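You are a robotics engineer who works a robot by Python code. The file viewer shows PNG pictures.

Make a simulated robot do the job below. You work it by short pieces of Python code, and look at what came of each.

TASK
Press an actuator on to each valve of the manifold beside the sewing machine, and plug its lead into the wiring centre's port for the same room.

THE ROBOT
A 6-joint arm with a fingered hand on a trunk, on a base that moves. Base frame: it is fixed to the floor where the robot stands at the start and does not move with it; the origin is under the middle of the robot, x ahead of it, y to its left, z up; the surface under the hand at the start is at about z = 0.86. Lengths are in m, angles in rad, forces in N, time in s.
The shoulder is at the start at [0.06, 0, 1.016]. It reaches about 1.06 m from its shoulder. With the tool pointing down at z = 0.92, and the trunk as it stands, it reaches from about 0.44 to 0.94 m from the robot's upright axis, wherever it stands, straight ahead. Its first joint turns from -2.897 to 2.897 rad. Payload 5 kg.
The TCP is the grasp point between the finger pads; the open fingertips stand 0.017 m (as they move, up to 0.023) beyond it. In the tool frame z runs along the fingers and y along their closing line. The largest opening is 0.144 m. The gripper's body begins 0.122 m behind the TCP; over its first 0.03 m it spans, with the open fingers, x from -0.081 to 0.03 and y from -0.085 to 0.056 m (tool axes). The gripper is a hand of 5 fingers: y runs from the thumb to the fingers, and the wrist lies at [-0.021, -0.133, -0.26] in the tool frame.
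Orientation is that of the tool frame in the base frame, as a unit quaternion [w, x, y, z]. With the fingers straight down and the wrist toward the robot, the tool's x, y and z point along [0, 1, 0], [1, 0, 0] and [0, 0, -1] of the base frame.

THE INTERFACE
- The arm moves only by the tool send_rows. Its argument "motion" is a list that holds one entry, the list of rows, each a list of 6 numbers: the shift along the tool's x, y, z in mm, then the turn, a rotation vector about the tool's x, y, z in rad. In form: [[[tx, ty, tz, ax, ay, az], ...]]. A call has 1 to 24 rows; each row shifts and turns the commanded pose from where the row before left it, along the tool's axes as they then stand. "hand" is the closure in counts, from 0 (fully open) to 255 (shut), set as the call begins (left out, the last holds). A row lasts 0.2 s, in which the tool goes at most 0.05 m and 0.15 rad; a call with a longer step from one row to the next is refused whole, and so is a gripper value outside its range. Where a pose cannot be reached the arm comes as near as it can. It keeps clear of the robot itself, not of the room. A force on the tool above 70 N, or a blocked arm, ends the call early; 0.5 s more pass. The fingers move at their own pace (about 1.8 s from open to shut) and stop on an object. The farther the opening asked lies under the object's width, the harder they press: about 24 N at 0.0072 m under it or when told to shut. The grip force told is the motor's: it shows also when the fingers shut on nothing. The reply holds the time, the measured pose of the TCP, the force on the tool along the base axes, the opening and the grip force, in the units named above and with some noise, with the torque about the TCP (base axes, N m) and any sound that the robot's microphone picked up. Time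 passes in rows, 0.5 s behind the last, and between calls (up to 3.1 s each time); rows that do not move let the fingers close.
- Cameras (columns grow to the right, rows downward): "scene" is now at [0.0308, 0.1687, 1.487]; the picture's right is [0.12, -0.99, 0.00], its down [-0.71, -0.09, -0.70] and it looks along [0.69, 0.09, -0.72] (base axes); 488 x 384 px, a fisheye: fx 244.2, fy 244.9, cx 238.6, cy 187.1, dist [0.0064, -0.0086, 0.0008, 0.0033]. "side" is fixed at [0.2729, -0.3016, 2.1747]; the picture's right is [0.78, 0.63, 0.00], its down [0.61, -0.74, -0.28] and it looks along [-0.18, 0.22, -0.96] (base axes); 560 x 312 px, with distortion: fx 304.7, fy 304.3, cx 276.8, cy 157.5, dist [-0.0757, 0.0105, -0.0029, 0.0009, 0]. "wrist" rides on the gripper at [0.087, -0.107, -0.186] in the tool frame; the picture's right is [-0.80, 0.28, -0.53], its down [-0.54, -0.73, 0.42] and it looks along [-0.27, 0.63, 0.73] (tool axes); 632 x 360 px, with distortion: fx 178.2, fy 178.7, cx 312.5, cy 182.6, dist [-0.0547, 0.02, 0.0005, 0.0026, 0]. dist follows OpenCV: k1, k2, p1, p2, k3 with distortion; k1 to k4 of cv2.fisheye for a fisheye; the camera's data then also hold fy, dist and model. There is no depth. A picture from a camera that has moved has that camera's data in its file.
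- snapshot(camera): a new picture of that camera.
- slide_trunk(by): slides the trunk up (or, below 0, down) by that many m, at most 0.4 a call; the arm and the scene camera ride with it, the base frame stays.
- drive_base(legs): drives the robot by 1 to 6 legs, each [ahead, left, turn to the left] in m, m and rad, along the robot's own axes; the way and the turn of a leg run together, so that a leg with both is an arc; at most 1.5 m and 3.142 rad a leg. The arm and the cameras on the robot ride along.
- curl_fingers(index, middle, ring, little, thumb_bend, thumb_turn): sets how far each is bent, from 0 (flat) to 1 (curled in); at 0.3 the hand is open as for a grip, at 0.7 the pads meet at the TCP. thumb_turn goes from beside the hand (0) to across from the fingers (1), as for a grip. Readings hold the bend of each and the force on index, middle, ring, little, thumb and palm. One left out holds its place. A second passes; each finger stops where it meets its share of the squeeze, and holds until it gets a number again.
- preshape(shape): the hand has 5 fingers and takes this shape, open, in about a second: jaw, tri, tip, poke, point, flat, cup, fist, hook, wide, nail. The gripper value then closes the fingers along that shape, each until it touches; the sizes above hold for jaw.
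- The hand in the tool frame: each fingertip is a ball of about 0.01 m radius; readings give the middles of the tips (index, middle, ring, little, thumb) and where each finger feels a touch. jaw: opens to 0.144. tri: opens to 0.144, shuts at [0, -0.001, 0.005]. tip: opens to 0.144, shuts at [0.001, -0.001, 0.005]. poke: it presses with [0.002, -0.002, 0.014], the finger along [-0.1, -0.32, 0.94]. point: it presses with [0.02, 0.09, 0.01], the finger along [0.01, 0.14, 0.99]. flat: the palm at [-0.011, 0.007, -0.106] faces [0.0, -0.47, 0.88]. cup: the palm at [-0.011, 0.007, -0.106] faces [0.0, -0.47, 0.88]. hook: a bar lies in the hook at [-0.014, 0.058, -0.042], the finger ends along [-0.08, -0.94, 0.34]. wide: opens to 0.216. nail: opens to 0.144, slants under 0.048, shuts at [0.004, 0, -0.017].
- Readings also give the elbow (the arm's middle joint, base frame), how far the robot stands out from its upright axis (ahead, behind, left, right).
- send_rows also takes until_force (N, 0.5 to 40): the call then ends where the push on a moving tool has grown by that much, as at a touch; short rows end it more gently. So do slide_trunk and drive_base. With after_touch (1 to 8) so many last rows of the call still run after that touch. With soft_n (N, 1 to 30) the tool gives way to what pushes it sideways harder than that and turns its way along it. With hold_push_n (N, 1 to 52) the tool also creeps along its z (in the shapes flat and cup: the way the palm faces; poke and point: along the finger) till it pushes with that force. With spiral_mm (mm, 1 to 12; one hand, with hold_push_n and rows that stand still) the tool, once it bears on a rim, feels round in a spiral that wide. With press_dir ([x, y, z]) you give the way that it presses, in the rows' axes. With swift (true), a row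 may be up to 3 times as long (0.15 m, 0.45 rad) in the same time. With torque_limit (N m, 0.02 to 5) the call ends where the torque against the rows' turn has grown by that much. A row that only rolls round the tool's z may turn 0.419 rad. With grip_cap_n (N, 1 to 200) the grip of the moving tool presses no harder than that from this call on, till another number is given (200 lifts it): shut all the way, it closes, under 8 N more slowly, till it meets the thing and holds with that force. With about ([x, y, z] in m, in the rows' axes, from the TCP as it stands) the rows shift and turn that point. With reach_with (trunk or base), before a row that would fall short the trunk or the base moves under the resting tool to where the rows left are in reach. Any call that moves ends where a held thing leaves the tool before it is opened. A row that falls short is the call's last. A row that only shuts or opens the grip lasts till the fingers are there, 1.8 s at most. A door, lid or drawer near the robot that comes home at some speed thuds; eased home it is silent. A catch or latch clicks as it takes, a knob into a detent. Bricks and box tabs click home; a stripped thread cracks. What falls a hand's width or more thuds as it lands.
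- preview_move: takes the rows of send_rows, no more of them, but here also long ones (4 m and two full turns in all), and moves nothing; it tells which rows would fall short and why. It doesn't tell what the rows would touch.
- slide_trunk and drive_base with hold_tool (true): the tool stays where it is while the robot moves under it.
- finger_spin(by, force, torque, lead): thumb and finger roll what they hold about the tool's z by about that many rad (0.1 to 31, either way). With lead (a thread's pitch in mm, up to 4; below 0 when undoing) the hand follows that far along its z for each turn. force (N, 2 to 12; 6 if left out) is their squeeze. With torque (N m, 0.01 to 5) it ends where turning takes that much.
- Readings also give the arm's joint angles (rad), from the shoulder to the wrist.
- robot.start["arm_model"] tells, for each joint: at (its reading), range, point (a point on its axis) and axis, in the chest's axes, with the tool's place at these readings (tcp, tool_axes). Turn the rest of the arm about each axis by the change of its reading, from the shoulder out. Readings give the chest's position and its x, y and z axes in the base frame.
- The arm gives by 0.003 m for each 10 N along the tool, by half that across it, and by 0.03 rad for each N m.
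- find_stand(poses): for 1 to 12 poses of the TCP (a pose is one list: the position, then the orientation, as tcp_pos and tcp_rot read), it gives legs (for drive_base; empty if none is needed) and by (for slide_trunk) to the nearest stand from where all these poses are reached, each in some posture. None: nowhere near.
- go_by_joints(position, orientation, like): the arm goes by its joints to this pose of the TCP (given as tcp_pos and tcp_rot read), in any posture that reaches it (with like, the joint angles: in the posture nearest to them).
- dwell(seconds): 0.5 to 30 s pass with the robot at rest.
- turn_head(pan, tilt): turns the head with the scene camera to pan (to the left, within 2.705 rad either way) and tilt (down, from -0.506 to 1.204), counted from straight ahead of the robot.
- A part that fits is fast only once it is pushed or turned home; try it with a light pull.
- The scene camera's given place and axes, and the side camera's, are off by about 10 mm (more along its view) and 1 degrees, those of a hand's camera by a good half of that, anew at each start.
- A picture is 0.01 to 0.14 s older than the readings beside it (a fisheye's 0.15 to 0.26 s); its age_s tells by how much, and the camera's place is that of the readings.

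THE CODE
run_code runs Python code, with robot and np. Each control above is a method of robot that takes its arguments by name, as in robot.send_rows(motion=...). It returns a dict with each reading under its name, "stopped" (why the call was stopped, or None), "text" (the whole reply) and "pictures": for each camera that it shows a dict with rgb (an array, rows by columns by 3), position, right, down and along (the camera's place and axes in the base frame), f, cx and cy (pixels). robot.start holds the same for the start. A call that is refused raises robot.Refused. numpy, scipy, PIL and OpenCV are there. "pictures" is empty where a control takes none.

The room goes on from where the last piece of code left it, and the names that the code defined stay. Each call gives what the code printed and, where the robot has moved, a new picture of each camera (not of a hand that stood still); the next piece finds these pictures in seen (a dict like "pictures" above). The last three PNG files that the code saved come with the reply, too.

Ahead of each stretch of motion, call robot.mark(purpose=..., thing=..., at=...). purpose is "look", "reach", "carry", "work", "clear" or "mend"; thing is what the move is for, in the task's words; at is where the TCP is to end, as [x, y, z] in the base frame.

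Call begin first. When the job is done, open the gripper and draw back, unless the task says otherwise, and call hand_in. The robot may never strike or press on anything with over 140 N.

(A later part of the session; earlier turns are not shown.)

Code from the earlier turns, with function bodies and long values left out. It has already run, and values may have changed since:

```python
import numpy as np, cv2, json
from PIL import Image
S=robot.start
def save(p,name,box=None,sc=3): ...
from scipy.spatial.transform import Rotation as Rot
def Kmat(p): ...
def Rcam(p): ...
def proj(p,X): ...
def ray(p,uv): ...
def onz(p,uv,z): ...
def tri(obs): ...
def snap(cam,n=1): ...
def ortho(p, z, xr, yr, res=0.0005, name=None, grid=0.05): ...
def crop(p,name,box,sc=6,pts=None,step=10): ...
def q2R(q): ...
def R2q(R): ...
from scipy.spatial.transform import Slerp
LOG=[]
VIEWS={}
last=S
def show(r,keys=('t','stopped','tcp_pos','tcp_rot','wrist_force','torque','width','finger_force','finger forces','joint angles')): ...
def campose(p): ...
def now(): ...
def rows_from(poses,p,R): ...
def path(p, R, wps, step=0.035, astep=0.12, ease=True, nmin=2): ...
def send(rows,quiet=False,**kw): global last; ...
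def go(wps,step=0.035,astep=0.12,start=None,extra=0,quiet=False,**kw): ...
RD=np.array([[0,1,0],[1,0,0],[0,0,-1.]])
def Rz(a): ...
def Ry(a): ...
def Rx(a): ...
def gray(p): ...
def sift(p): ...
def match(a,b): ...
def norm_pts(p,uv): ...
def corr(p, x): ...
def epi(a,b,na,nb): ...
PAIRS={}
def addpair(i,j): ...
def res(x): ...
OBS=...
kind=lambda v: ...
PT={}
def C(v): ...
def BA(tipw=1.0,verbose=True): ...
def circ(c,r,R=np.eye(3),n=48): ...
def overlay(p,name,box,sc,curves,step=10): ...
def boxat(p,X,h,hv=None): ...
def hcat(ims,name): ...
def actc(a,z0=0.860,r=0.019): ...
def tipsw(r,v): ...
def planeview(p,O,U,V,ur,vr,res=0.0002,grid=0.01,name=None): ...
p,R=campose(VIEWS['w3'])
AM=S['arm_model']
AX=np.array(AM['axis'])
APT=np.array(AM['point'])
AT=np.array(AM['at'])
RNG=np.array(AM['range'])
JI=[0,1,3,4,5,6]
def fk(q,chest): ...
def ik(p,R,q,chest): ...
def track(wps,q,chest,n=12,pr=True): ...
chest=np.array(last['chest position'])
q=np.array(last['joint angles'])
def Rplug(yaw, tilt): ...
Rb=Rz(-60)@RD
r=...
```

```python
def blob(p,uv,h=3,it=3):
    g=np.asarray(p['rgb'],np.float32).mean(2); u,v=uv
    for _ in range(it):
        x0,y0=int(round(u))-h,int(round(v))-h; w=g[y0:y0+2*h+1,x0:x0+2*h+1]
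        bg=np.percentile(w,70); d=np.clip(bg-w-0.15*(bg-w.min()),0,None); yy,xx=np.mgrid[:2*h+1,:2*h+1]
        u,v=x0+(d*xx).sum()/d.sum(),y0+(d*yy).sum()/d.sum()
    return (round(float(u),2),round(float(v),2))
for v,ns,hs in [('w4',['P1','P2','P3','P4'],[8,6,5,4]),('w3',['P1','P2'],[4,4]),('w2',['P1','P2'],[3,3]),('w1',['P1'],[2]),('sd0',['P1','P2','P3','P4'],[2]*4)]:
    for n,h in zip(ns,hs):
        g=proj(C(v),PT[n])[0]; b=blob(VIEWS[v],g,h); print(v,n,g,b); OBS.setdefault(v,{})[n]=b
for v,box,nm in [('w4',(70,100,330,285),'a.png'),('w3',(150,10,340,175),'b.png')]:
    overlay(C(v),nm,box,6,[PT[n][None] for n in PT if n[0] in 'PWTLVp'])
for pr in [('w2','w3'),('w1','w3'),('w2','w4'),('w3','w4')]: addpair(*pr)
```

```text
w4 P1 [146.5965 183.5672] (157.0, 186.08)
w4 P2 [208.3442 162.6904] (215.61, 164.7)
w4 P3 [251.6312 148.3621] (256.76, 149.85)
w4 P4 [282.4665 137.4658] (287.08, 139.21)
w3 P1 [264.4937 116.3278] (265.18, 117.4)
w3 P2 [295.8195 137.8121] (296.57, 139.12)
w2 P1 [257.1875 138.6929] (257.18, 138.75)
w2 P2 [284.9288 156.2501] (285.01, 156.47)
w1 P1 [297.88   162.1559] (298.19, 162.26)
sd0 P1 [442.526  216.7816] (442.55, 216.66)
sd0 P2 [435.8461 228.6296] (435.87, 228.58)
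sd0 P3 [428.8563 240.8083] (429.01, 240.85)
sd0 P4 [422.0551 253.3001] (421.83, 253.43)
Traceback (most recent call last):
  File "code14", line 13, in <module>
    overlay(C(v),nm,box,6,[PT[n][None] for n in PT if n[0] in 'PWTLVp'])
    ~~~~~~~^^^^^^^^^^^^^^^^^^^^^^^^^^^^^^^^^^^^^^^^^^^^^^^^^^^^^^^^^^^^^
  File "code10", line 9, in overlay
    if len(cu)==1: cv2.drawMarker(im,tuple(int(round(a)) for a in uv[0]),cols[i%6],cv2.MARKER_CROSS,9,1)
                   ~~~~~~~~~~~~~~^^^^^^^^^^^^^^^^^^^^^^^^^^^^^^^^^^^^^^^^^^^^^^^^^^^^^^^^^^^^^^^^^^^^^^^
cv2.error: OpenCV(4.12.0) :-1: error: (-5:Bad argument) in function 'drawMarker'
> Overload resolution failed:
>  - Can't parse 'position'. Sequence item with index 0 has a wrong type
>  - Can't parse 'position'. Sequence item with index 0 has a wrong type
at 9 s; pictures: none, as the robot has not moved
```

```python
for pr in [('w2','w3'),('w1','w3'),('w2','w4'),('w3','w4')]: addpair(*pr)
OBS['w3']['Ablue']=(310.3,221.4)
BA()
def overlay(p,name,box,sc,curves,step=10):
    im=crop(p,None,box,sc,step=step); x0,y0=max(int(box[0]),0),max(int(box[1]),0)
    cols=[(0,255,0),(255,0,255),(0,200,255),(255,0,0),(255,255,0),(0,0,255)]
    for i,cu in enumerate(curves):
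        cu=np.atleast_2d(cu); uv=(proj(p,cu)-[x0,y0]+.5)*sc-.5
        if np.abs(uv).max()>2e4 or (((cu-p['position'])@p['along'])<0).any(): continue
        if len(cu)==1: cv2.drawMarker(im,tuple(int(round(a)) for a in uv[0]),cols[i%6],cv2.MARKER_CROSS,9,1)
        else: cv2.polylines(im,[np.round(uv*16).astype(np.int32)],False,cols[i%6],1,cv2.LINE_AA,4)
    if name: Image.fromarray(im).save(name)
    return im
for v,box,nm in [('w4',(70,100,330,285),'a.png'),('w3',(150,10,340,175),'b.png')]:
    overlay(C(v),nm,box,6,[PT[n][None] for n in PT if n[0] in 'PWTLVp'])
```

```text
w2 w3 289 255 0.18099784102910912
w1 w3 162 138 0.16478903095567293
w2 w4 29 1 0.15048439264134453
w3 w4 22 1 2.589037690090061
w2 rms 0.23 {}
w1 rms 0.41 {'V4': (-0.7, -0.3), 'Lfr': (-0.4, -1.3), 'Wnl': (0.4, -0.7)}
w0 rms 0.36 {'V1': (1.0, 0.2), 'V2': (0.7, 0.5), 'Lfr': (-0.3, 0.8)}
sd0 rms 0.2 {}
sc1 rms 0.21 {}
w4 rms 0.09 {}
w3 rms 0.33 {}
tip w2 [-0.4605 -1.3884]
tip w2 [ 0.2604 -1.7417]
tip w0 [-0.5642 -0.102 ]
tip w0 [-0.3679 -0.5253]
{'w': array([ 0.0175, -0.0028, -0.0097,  0.0027, -0.0023, -0.011 ]), 'sd': array([ 0.0028,  0.0023, -0.0157,  0.0077, -0.004 ,  0.0123]), 'sc': array([ 0.0189,  0.0062, -0.008 ,  0.0052,  0.0034, -0.0047])} [0.0015 0.0015 0.0024 0.0007 0.0006 0.001 ]
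Ablack [0.4951 0.5161 0.9126] [1.2 0.9 1.7]
Ablue [0.6204 0.0811 0.9125] [0.9 0.7 1.6]
Abrown [0.5428 0.4549 0.9126] [1.3 0.9 1.7]
Agrey [0.4683 0.4567 0.9125] [1.1 0.8 1.7]
Cnl [0.398  0.5545 0.8597] [1.2 1.3 2.3]
Cnr [ 0.4212 -0.0263  0.8597] [1.1 1.8 2.3]
Lfl [0.7084 0.5465 0.9323] [1.3 1.1 1.5]
Lfr [0.72   0.288  0.9324] [1.  0.7 1.5]
Lnl [0.6866 0.5472 0.9113] [1.3 1.1 1.6]
Lnr [0.6975 0.2863 0.9114] [0.9 0.7 1.5]
P1 [0.739  0.208  0.9157] [0.5 0.6 1.2]
P2 [0.7414 0.149  0.9157] [0.6 0.5 1.2]
P3 [0.744  0.0899 0.9157] [0.6 0.5 1.2]
P4 [0.7464 0.0306 0.9157] [0.7 0.7 1.2]
Tl [0.6725 0.2255 0.8634] [0.9 0.6 1.6]
Tr [0.6819 0.0095 0.8634] [0.9 0.8 1.6]
V1 [0.7343 0.5113 0.9637] [1.1 0.9 1.3]
V2 [0.7368 0.4504 0.9637] [1.1 0.8 1.3]
V3 [0.74   0.3893 0.9637] [0.9 0.8 1.3]
V4 [0.7429 0.3288 0.9638] [0.9 0.7 1.3]
Wfl [0.7861 0.2436 0.9157] [0.9 0.8 1.2]
Wfr [ 0.7965 -0.001   0.9157] [1.5 1.4 1.2]
Wnl [0.6775 0.2389 0.9157] [0.6 0.7 1.2]
Wnr [ 0.6882 -0.0053  0.9157] [1.4 1.4 1.2]
pink [0.9337 0.3629 0.8621] [2.6 1.3 2.3]
at 9 s; pictures: a.png, b.png
```

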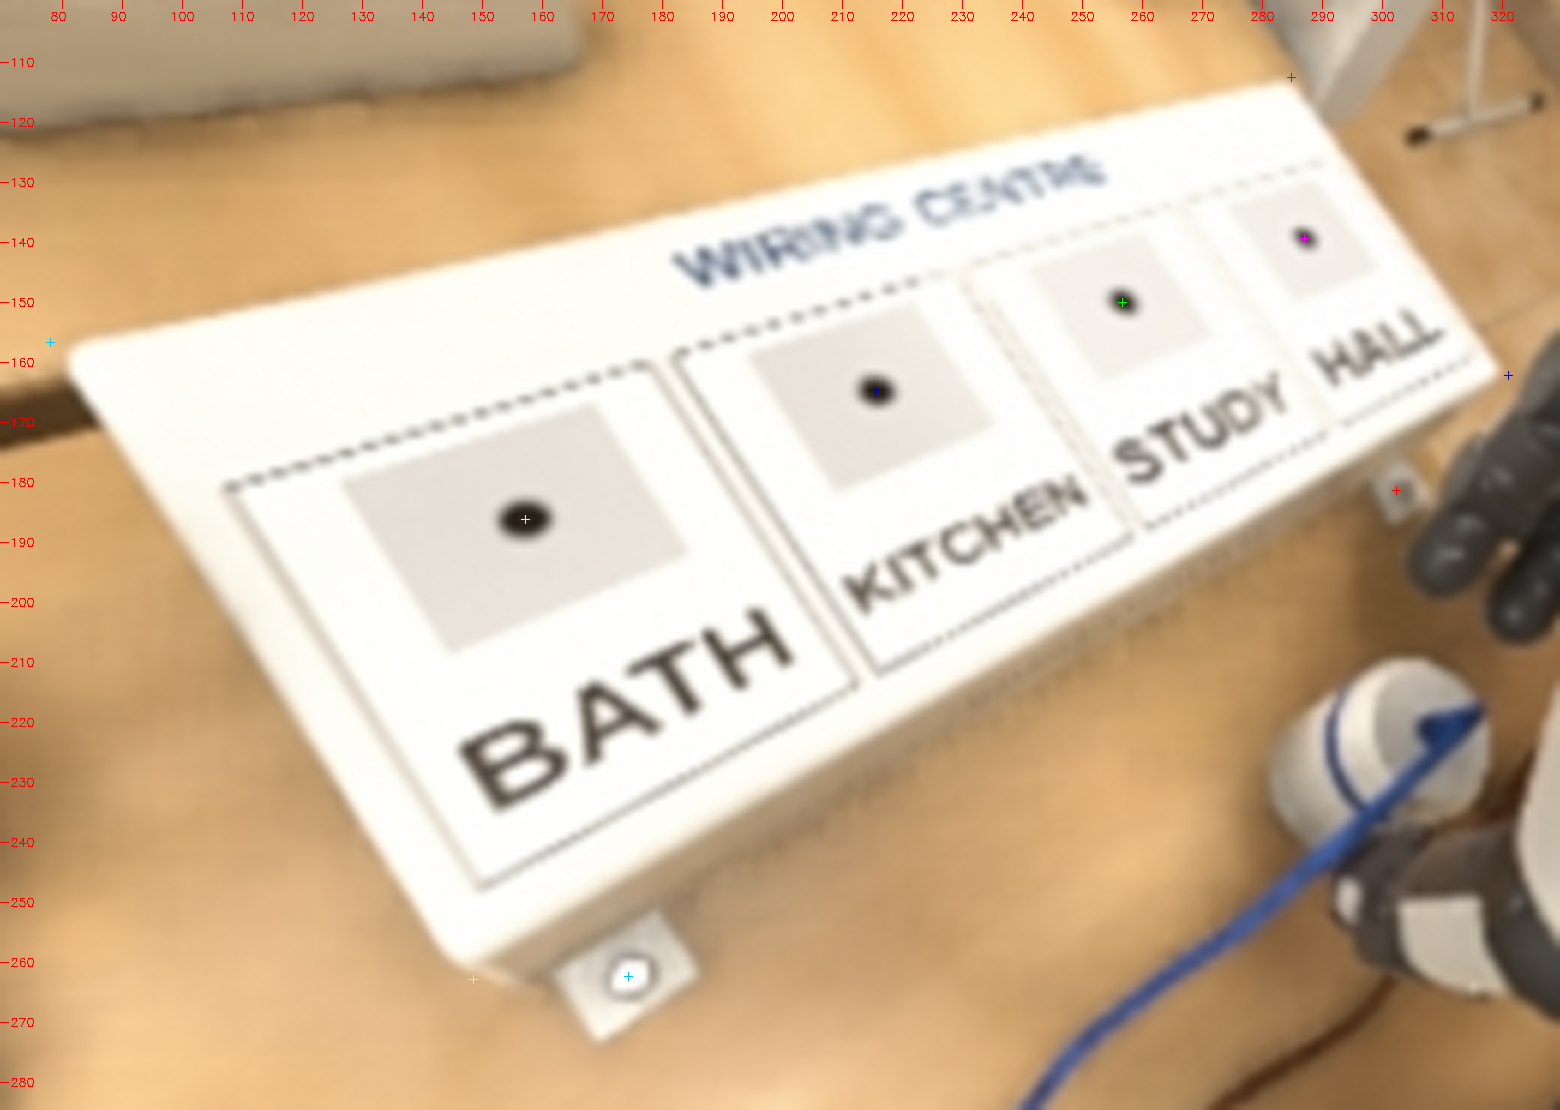

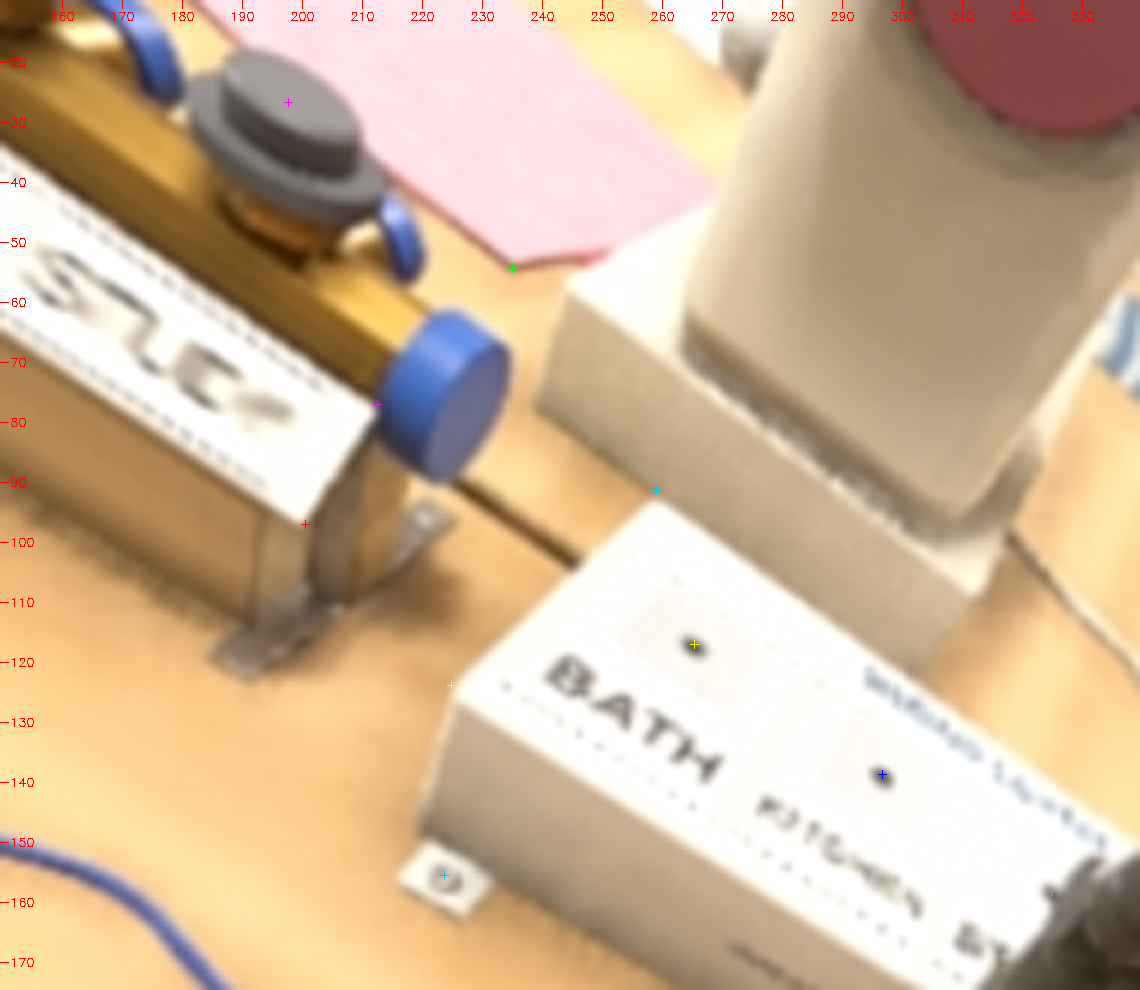

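```python
OBS['w4'].update({'Tl':(175.0,262.2),'Tr':(303.1,181.6)})
OBS['w3'].update({'Tl':(223.9,156.2),'V4':(197.9,26.4),'Lnr':(200.2,97.3),'pink':(235.2,54.5)})
for v in ('w0','w1','w2','sd0'):
    for n in ('Lfr','Lfl','Wnl','Wfl','Wnr','Wfr'): OBS[v].pop(n,None)
LEVEL=[['V1','V2','V3','V4'],['P1','P2','P3','P4'],['Tl','Tr'],['Lnr','Lnl'],['Cnl','Cnr'],['Ablue','Ablack','Abrown','Agrey']]
for k in [('w2','w4'),('w3','w4')]: PAIRS.pop(k)
for n in ('Lfr','Lfl','Wnl','Wfl','Wnr','Wfr'): PT.pop(n)
BA(0.5)
def actc(a,z0=0.860,r=0.019): return [circ([a[0],a[1],z0],r),circ([a[0],a[1],z0+0.038],r),circ([a[0],a[1],z0+0.051],0.0135)]
hcat([overlay(C(v),None,boxat(C(v),PT['Ablue']-[0,0,0.022],23),11,actc(PT['Ablue'])) for v in ('w2','w3','w4')],'a.png')
```

```text
w2 rms 0.28 {}
w1 rms 0.31 {'V4': (-0.7, -0.4)}
w0 rms 0.34 {'V1': (1.0, 0.2), 'V2': (0.7, 0.4)}
sd0 rms 0.19 {}
sc1 rms 0.22 {'Cnl': (-0.1, -0.6)}
w4 rms 0.12 {}
w3 rms 0.26 {}
tip w2 [ 0.0757 -1.7591]
tip w2 [ 0.8071 -2.0614]
tip w0 [-0.0267 -0.4451]
tip w0 [ 0.1892 -0.8283]
{'w': array([ 0.0191, -0.0035, -0.0079,  0.0017, -0.0021, -0.0101]), 'sd': array([ 0.002 ,  0.0032, -0.0156,  0.0081, -0.0027,  0.012 ]), 'sc': array([ 0.0206,  0.006 , -0.0073,  0.0052,  0.0032, -0.004 ])} [0.0014 0.0015 0.0022 0.0011 0.0009 0.0013]
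Ablack [0.4946 0.5157 0.9112] [1.1 1.  2. ]
Ablue [0.6203 0.081  0.9111] [0.8 0.7 2. ]
Abrown [0.5422 0.4546 0.9112] [1.2 0.9 2. ]
Agrey [0.4679 0.4564 0.9112] [1.  0.8 2. ]
Cnl [0.3973 0.5537 0.8591] [1.1 1.3 2.6]
Cnr [ 0.4208 -0.0266  0.8591] [1.1 1.8 2.6]
Lnl [0.6864 0.5471 0.9093] [1.2 1.1 1.8]
Lnr [0.6973 0.2863 0.9093] [0.8 0.7 1.8]
P1 [0.7392 0.2081 0.9139] [0.6 0.6 1.7]
P2 [0.7416 0.1491 0.9139] [0.6 0.5 1.7]
P3 [0.7442 0.0898 0.9139] [0.6 0.5 1.7]
P4 [0.7466 0.0304 0.9139] [0.7 0.7 1.7]
Tl [0.6719 0.225  0.8621] [0.5 0.6 1.7]
Tr [0.6811 0.009  0.8621] [0.6 0.6 1.8]
V1 [0.7338 0.5111 0.9619] [1.1 0.9 1.7]
V2 [0.7364 0.4503 0.9619] [1.  0.9 1.7]
V3 [0.7396 0.3892 0.962 ] [0.8 0.8 1.7]
V4 [0.7429 0.3287 0.9621] [0.8 0.7 1.7]
pink [0.9341 0.3627 0.8594] [2.  1.2 2.2]
at 9 s; pictures: a.png
```

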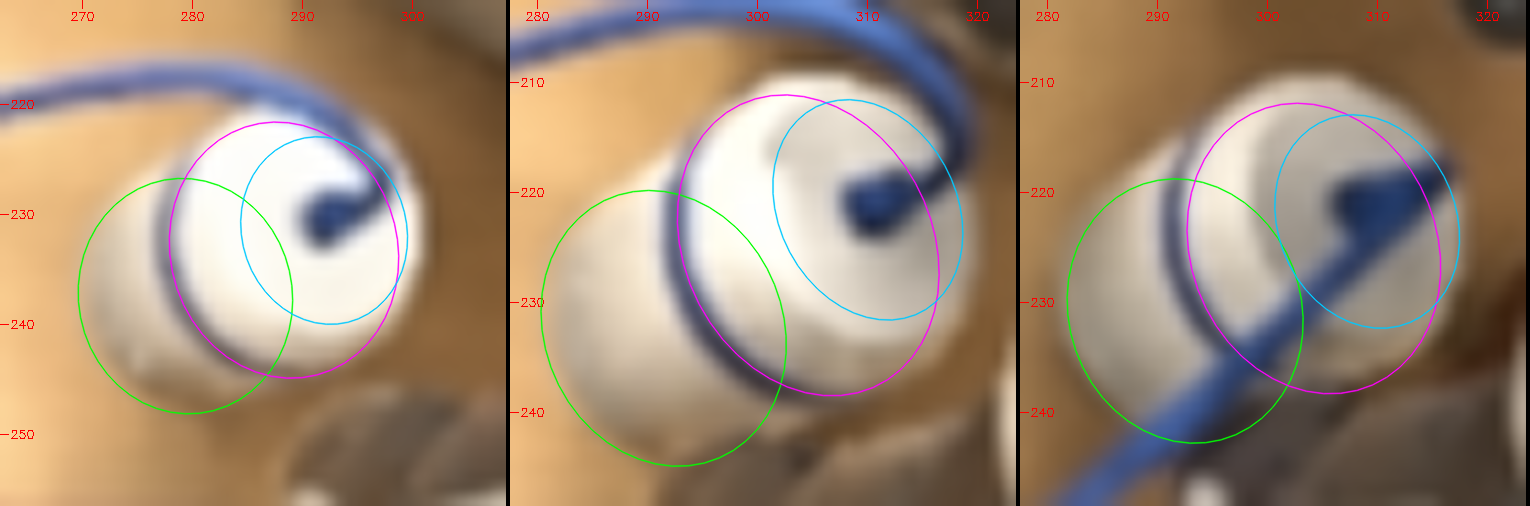

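```python
robot.mark(purpose='reach',thing='actuator with the blue lead',at=[0.620,0.082,0.894])
r=go([((0.6205,0.0822,0.914),Rb),((0.6198,0.0823,0.894),Rb)],step=0.01,until_force=8)
print(now())
if not r['stopped']:
    r=send([[0.]*6],hand=255); print(r['fingertips'],r['bend'])
VIEWS['w5']=snap('wrist',4); print(campose(VIEWS['w5']))
overlay(C('w5'),'a.png',(260,160,360,280),9,actc(PT['Ablue'])+tipsw(r,VIEWS['w5']))
```

```text
t : 10.8
stopped : None
tcp_pos : [0.6191, 0.0831, 0.894]
tcp_rot : [0.0, 0.965, 0.262, -0.003]
wrist_force : [-0.9, -0.5, 0.5]
torque : [0.0, 0.0, 0.03]
width : 0.0563
finger_force : 0.1
finger forces : [0.0, 0.1, 0.0, 0.0, 0.0, 0.0]
joint angles : [-0.374, 0.298, 0.0, 1.84, -1.094, 1.223, 1.485]
  + joints allow a turn about the tool's z of : [2.618, -0.873]
(array([0.6193, 0.0819, 0.8943]), array([[ 0.8633,  0.5047, -0.0045],
       [ 0.5047, -0.8633, -0.0019],
       [-0.0049, -0.0006, -1.    ]]))
t : 12.3
stopped : None
tcp_pos : [0.6191, 0.083, 0.8943]
tcp_rot : [0.0, 0.965, 0.262, -0.003]
wrist_force : [0.0, -0.3, 1.1]
torque : [-0.02, -0.04, -0.04]
width : 0.0305
finger_force : 9.4
finger forces : [0.1, 1.5, 0.0, 0.1, 1.0, 0.0]
joint angles : [-0.374, 0.298, 0.0, 1.838, -1.094, 1.223, 1.484]
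  + mean force : [0.25, -0.11, 0.19]
  + touch : [None, [-0.0073, 0.0146, 0.0065], None, None, [0.0007, -0.0213, 0.0057]]
  + joints allow a turn about the tool's z of : [2.618, -0.873]
[[0.0119, 0.027, 0.0063], [-0.0135, 0.0219, 0.0061], [-0.0348, -0.0106, -0.0786], [-0.0518, -0.0123, -0.0884], [-0.0003, -0.0313, 0.0046]] [0.6, 0.63, 0.95, 0.96, 0.6, 1.0]
(array([0.6192, 0.082 , 0.8942]), array([[ 0.8634,  0.5045, -0.0047],
       [ 0.5045, -0.8634, -0.0019],
       [-0.005 , -0.0008, -1.    ]]))
at 13 s; pictures: scene, wrist, side, a.png
```

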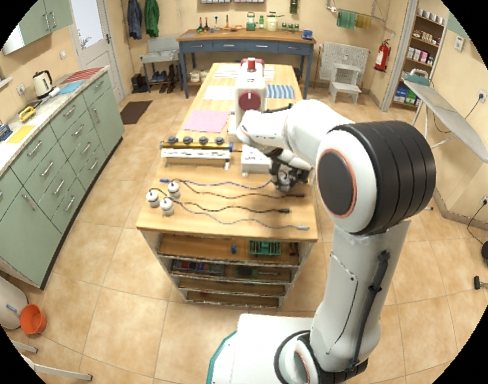

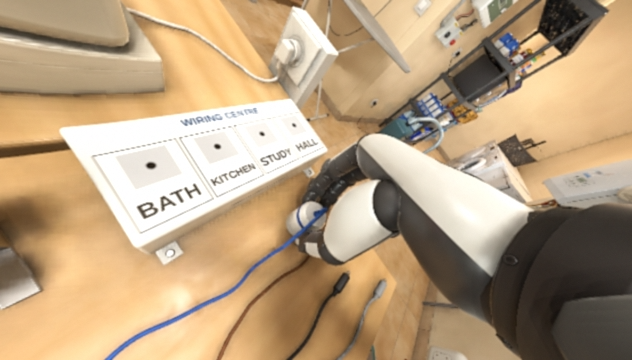

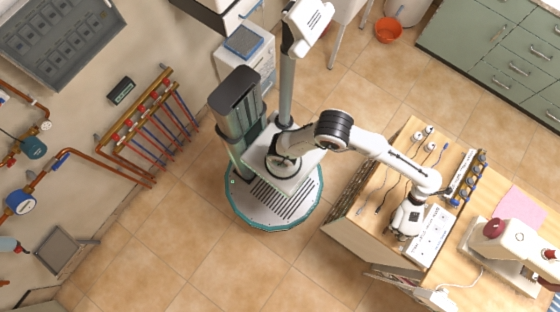

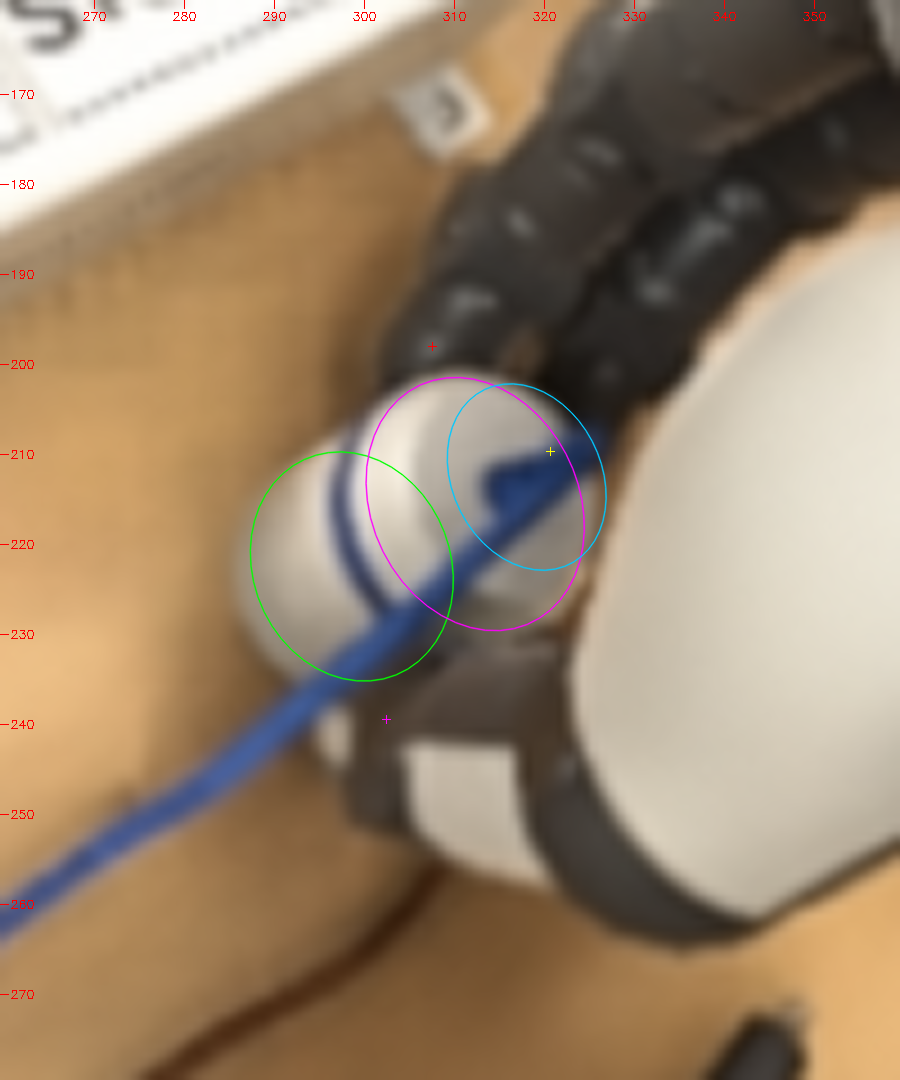

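```python
r=send([[0.]*6]*2); print(r['fingertips'],r['bend'])
VIEWS['w5']=snap('wrist',4); print(campose(VIEWS['w5']))
overlay(C('w5'),'a.png',(260,160,360,280),9,actc(PT['Ablue'])+tipsw(r,VIEWS['w5']))
```

```text
t : 13.5
stopped : None
tcp_pos : [0.6191, 0.0832, 0.894]
tcp_rot : [0.0, 0.965, 0.262, -0.003]
wrist_force : [0.6, 0.4, -0.2]
torque : [0.0, -0.03, 0.01]
width : 0.0297
finger_force : 16.4
finger forces : [7.8, 6.0, 0.1, 0.0, 14.9, 0.0]
joint angles : [-0.374, 0.298, 0.0, 1.84, -1.094, 1.223, 1.485]
  + mean force : [-0.14, 0.05, 0.35]
  + touch : [[0.0089, 0.0196, 0.0053], [-0.008, 0.0168, 0.0055], None, None, [0.0011, -0.0195, 0.0042]]
  + joints allow a turn about the tool's z of : [2.618, -0.873]
[[0.0114, 0.0261, 0.0055], [-0.0135, 0.0212, 0.0051], [-0.0357, -0.0078, -0.0921], [-0.0519, -0.0081, -0.0988], [-0.0004, -0.0266, 0.0044]] [0.61, 0.63, 1.0, 1.0, 0.61, 1.0]
(array([0.6193, 0.082 , 0.8942]), array([[ 0.8633,  0.5046, -0.0044],
       [ 0.5046, -0.8634, -0.0017],
       [-0.0046, -0.0008, -1.    ]]))
at 13 s; pictures: scene, wrist, side, a.png
```

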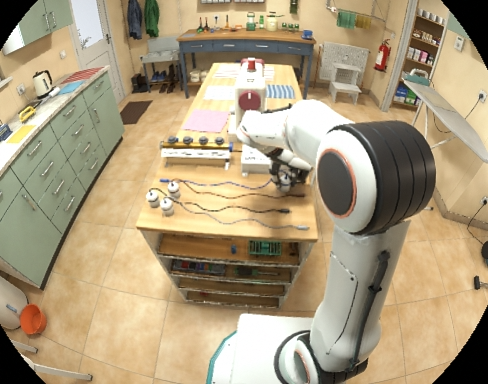

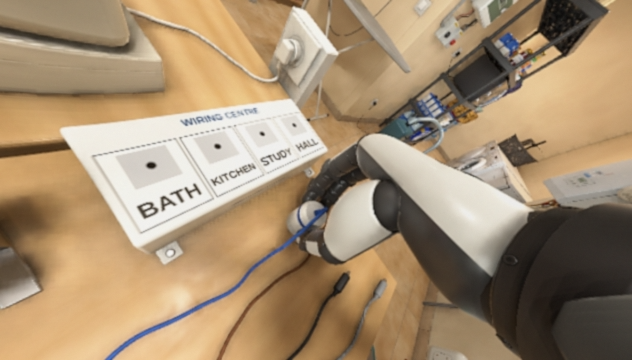

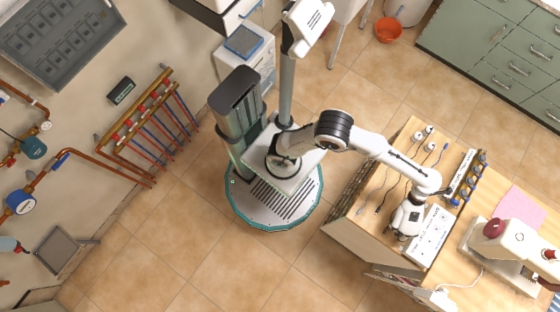

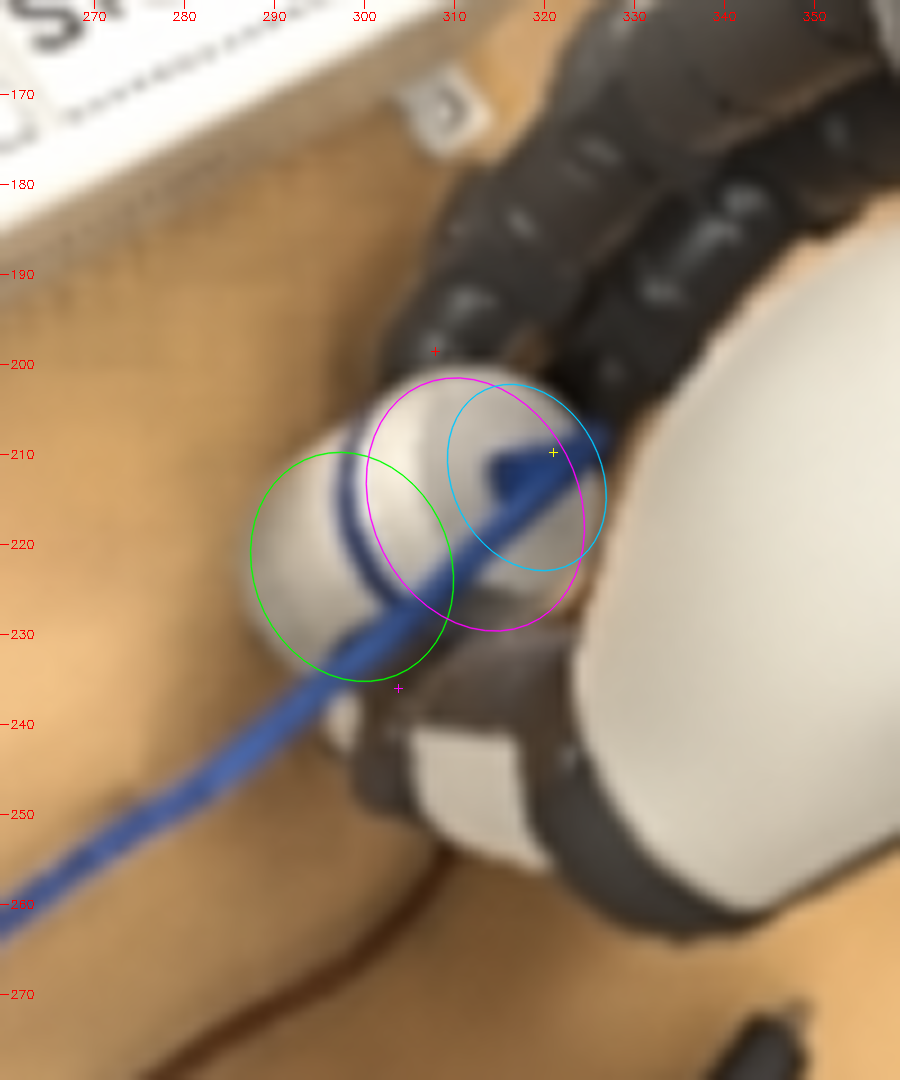

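```python
def circ3(P):
    P=np.array(P)[:,:2]; A=np.c_[2*P,np.ones(3)]; s=np.linalg.solve(A,(P**2).sum(1)); return s[:2],np.sqrt(s[2]+s[:2]@s[:2])
cg,rg=circ3([t for t in r['touch'] if t]); print(cg,rg)
off=np.array([cg[0],cg[1],0.0342])
Rv=Rz(10)@RD
tgt=PT['V3']+[0,0,0.012]-Rv@off
robot.mark(purpose='carry',thing='actuator with the blue lead to the BATH valve',at=[float(a) for a in tgt-[0,0,0.02]])
r=go([((0.619,0.085,0.94),Rb),((0.64,0.16,1.005),Rz(-40)@RD),((0.70,0.30,1.03),Rz(-8)@RD),(tgt+[-0.004,-0.008,0.012],Rv),(tgt,Rv)],step=0.035)
VIEWS['w6']=snap('wrist',4); p,R=campose(VIEWS['w6']); print(p,R,tgt); print(r['fingertips'])
def held(p,R,off,r=0.02): return [circ(p+R@off,r,R),circ(p+R@(off-[0,0,0.037]),r,R),circ(p+R@(off-[0,0,0.051]),0.0145,R)]
def valve(c): return [circ(c,0.012),circ(c-[0,0,0.008],0.0185)]
overlay(C('w6'),'a.png',(200,160,360,290),8,held(p,R,off)+valve(PT['V3'])+valve(PT['V2'])+valve(PT['V4'])+valve(PT['V1']))
```

```text
[0.0034 0.0004] 0.020001496961660422
t : 16.6
stopped : None
tcp_pos : [0.7388, 0.3864, 1.0082]
tcp_rot : [0.0, 0.644, 0.765, -0.004]
wrist_force : [0.7, 0.9, -0.2]
torque : [-0.01, 0.02, 0.01]
width : 0.028
finger_force : 23.9
finger forces : [12.8, 12.0, 0.0, 0.0, 22.9, 0.1]
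joint angles : [-0.555, 0.618, 0.0, 1.075, -0.572, 1.012, 0.239]
  + touch : [[0.0091, 0.019, 0.0049], [-0.0077, 0.0148, 0.006], None, None, [0.0006, -0.0182, 0.0047]]
  + joints allow a turn about the tool's z of : [0.873, -1.222]
[0.739  0.3853 1.009 ] [[-0.1697  0.9855 -0.0034]
 [ 0.9855  0.1697 -0.0048]
 [-0.0041 -0.0041 -1.    ]] [0.7399 0.3858 1.0082]
[[0.0121, 0.0251, 0.0047], [-0.0118, 0.0219, 0.0067], [-0.0358, -0.007, -0.0929], [-0.0522, -0.008, -0.1004], [-0.0002, -0.0256, 0.0044]]
at 17 s; pictures: scene, wrist, side, a.png
```

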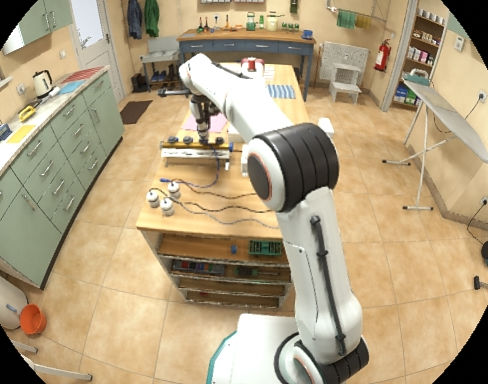

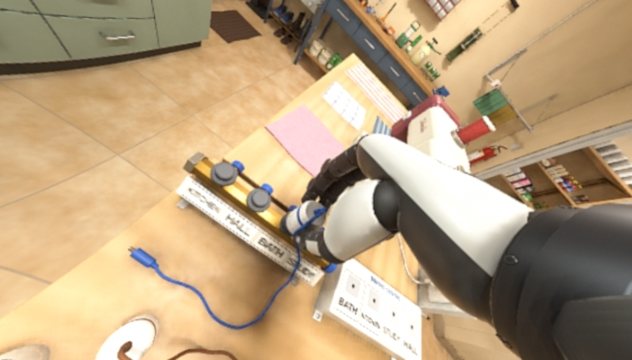

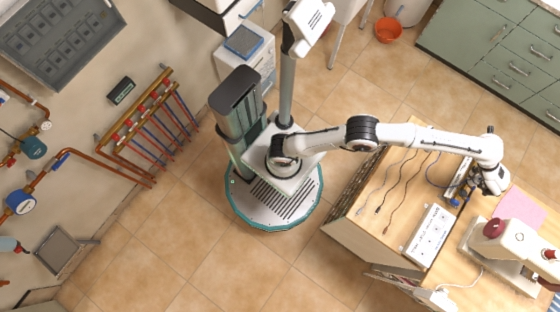

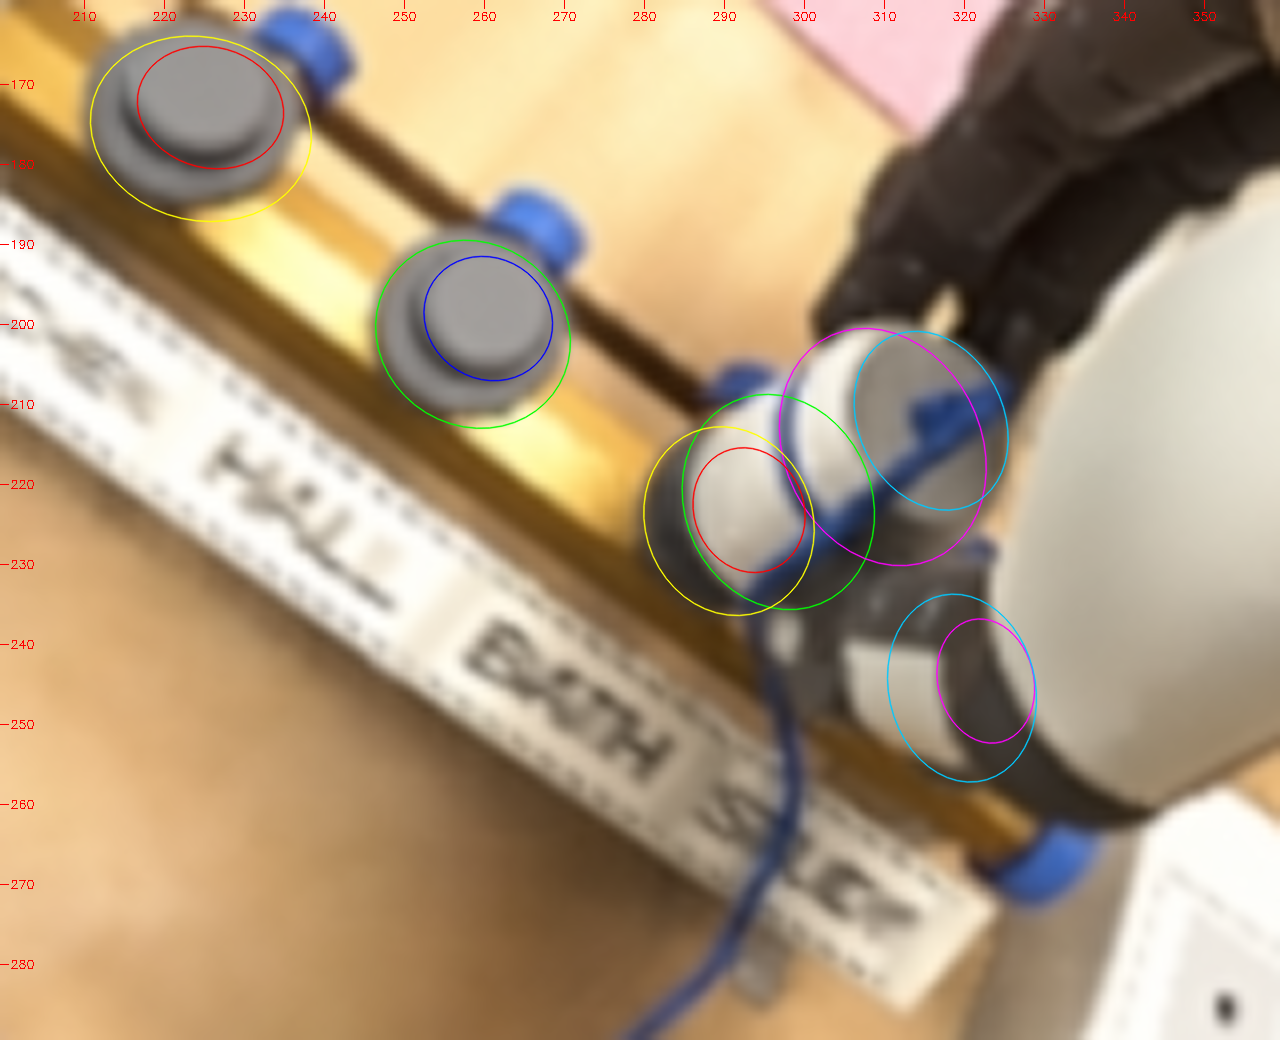

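```python
for v,ns,hs in [('w5',['P1','P2','P3','P4'],[9,6,5,4]),('w6',['P1','P2','P3','P4'],[4,4,4,4])]:
    for n,h in zip(ns,hs):
        g=proj(C(v),PT[n])[0]; b=blob(VIEWS[v],g,h); print(v,n,g,b); OBS.setdefault(v,{})[n]=b
for pr in [('w0','w6'),('w1','w6'),('w2','w6'),('w4','w5')]: addpair(*pr)
def topv(v,c,h=0.025,res=0.0001): return ortho(C(v),c[2],(c[0]-h,c[0]+h),(c[1]-h,c[1]+h),res,None,0.005)
def topc(v,c,h=0.025,res=0.0001,rr=(0.012,)):
    im=ortho(C(v),c[2],(c[0]-h,c[0]+h),(c[1]-h,c[1]+h),res,None,0); m=int(round(h/res))
    for r_ in rr: cv2.circle(im,(m,m),int(round(r_/res)),(0,255,0),1,cv2.LINE_AA)
    cv2.drawMarker(im,(m,m),(255,0,0),cv2.MARKER_CROSS,9,1); return im
hcat([topc('w6',PT['V1']),topc('w6',PT['V2']),topc('w2',PT['V3'])],'a.png')
hcat([topc('w2',PT['V4']),topc('w3',PT['V4']),topc('w1',PT['V4'])],'b.png')
overlay(C('w6'),'c.png',(160,140,430,360),5,[PT[n][None] for n in PT if n[0] in 'PWTLVp'])
```

```text
w5 P1 [151.164  164.1513] (150.77, 164.97)
w5 P2 [217.5211 145.2975] (217.14, 145.96)
w5 P3 [262.1672 132.7659] (261.82, 133.39)
w5 P4 [294.0873 124.1568] (293.81, 124.71)
w6 P1 [353.0464 286.1544] (352.8, 285.62)
w6 P2 [373.6694 300.4777] (373.81, 300.24)
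w6 P3 [392.825  313.7105] (393.19, 313.84)
w6 P4 [410.7057 326.209 ] (411.45, 326.73)
w0 w6 150 131 0.2612140246690561
w1 w6 95 63 0.3005921770900929
w2 w6 62 41 0.14715682960126092
w4 w5 459 440 0.1690924054035886
at 17 s; pictures: a.png, b.png, c.png
```

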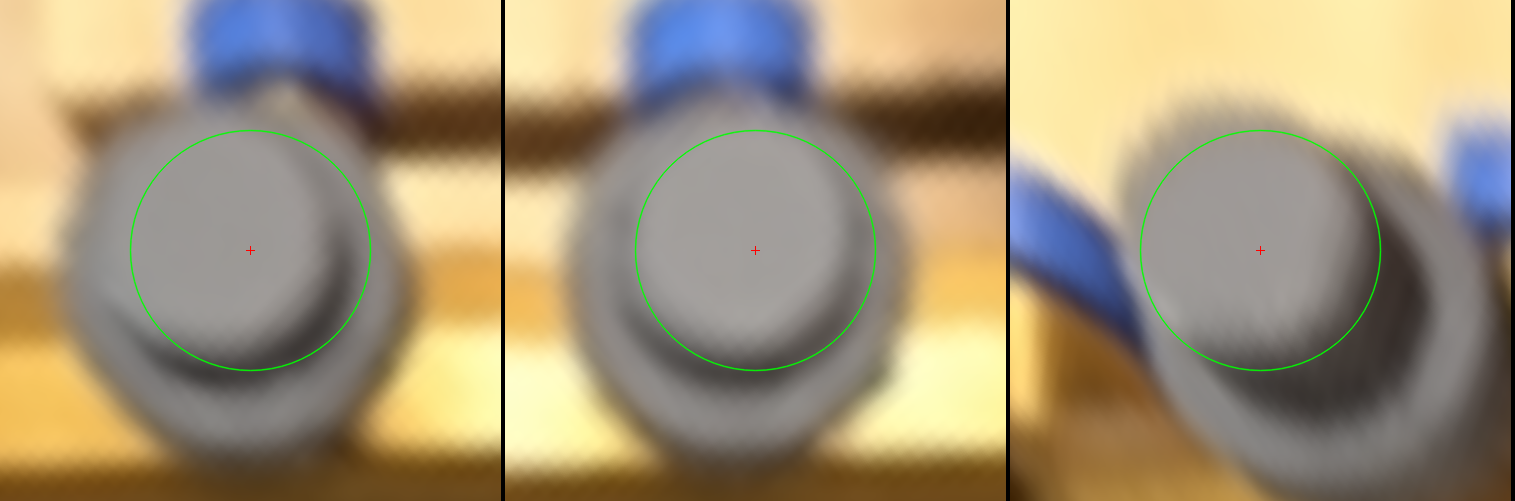

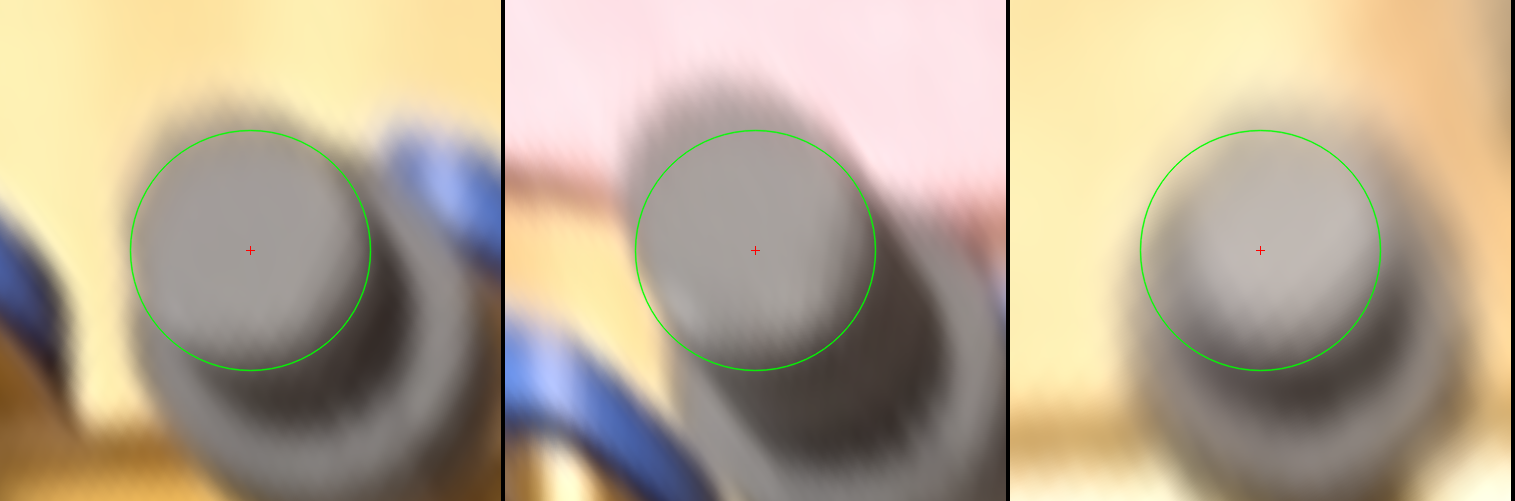

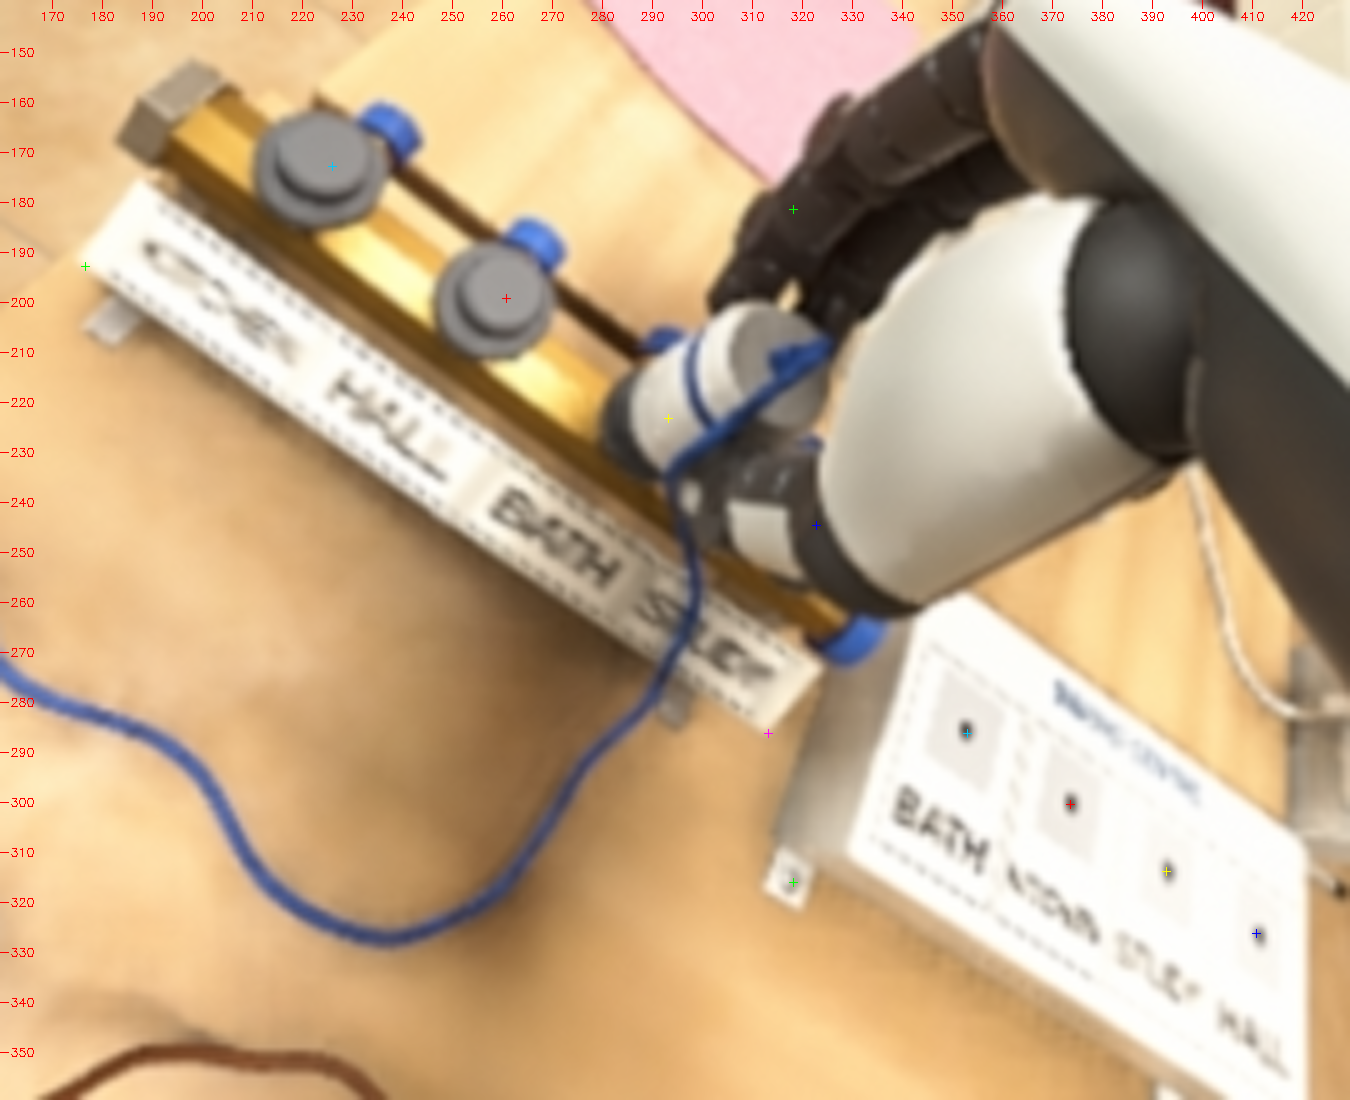

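```python
def setobs(v,n,dx,dy): OBS.setdefault(v,{})[n]=tuple(proj(C(v),PT[n]+[dx/1000,dy/1000,0])[0])
for a in [('w6','V1',1.8,3.2),('w6','V2',1.5,1.7),('w2','V3',2.2,1.6),('w2','V4',1.8,0.5),('w3','V4',3.2,1.6),('w1','V4',1.4,-0.7)]: setobs(*a)
for n in ('V1','V2','V3','V4'): OBS['w0'].pop(n)
for n in ('V1','V2','V3'): OBS['w1'][n]=(OBS['w1'][n][0],OBS['w1'][n][1]-0.4)
OBS['w6'].update({'Tl':(317.3,315.6),'Lnr':(312.4,285.7),'Lnl':(174.3,191.0)})
BA(0.5)
p,R=campose(VIEWS['w6']); cg,rg=circ3([t for t in last['touch'] if t]); print(cg,rg)
def valve(c): return [circ(c,0.012),circ(c-[0,0,0.008],0.018)]
overlay(C('w6'),'a.png',(240,180,335,245),15,held(p,R,off,0.0195)+valve(PT['V3'])+valve(PT['V2']))
print('held base',p+R@off,'V3',PT['V3'])
```

```text
w2 rms 0.29 {}
w1 rms 0.21 {}
w0 rms 0.28 {'Lnl': (-0.2, 0.6), 'Tl': (0.2, 0.8)}
sd0 rms 0.19 {}
sc1 rms 0.22 {}
w4 rms 0.22 {}
w3 rms 0.34 {}
w5 rms 0.22 {}
w6 rms 0.14 {}
tip w2 [ 0.1643 -1.6879]
tip w2 [ 0.8225 -2.0317]
tip w0 [ 0.0497 -0.2425]
tip w0 [ 0.2021 -0.6624]
{'w': array([ 0.0128,  0.005 , -0.0083,  0.0039, -0.0006, -0.0127]), 'sd': array([ 0.0007,  0.0019, -0.0115,  0.0011, -0.0024,  0.002 ]), 'sc': array([ 0.0144,  0.0146, -0.008 ,  0.011 ,  0.0083, -0.0095])} [0.0008 0.0008 0.0006 0.001  0.0007 0.0012]
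Ablack [0.4935 0.5191 0.9112] [0.9 0.8 2. ]
Ablue [0.6199 0.0813 0.9112] [0.8 0.7 2. ]
Abrown [0.5417 0.4577 0.9112] [1.1 0.7 2. ]
Agrey [0.4667 0.459  0.9112] [0.8 0.6 2. ]
Cnl [0.3962 0.5588 0.8545] [0.7 1.  2.5]
Cnr [ 0.4225 -0.0279  0.8545] [1.  1.7 2.5]
Lnl [0.6845 0.5522 0.9106] [0.5 0.5 1.7]
Lnr [0.6964 0.2888 0.9105] [0.4 0.4 1.7]
P1 [0.7392 0.2103 0.9142] [0.3 0.3 1.6]
P2 [0.7419 0.1506 0.9142] [0.4 0.3 1.6]
P3 [0.7446 0.0909 0.9142] [0.4 0.4 1.6]
P4 [0.7472 0.0311 0.9142] [0.4 0.6 1.6]
Tl [0.6715 0.2271 0.8617] [0.3 0.3 1.7]
Tr [0.6818 0.0095 0.8617] [0.5 0.6 1.7]
V1 [0.7322 0.5143 0.9663] [0.6 0.5 1.7]
V2 [0.7346 0.4526 0.9663] [0.6 0.4 1.7]
V3 [0.7376 0.3917 0.9663] [0.7 0.6 1.7]
V4 [0.741  0.3302 0.9664] [0.7 0.5 1.7]
pink [0.935  0.368  0.8606] [2.  1.  2.1]
[0.0048 0.0004] 0.01907939306501639
held base [0.7387 0.3886 0.9748] V3 [0.7376 0.3917 0.9663]
at 17 s; pictures: a.png
```

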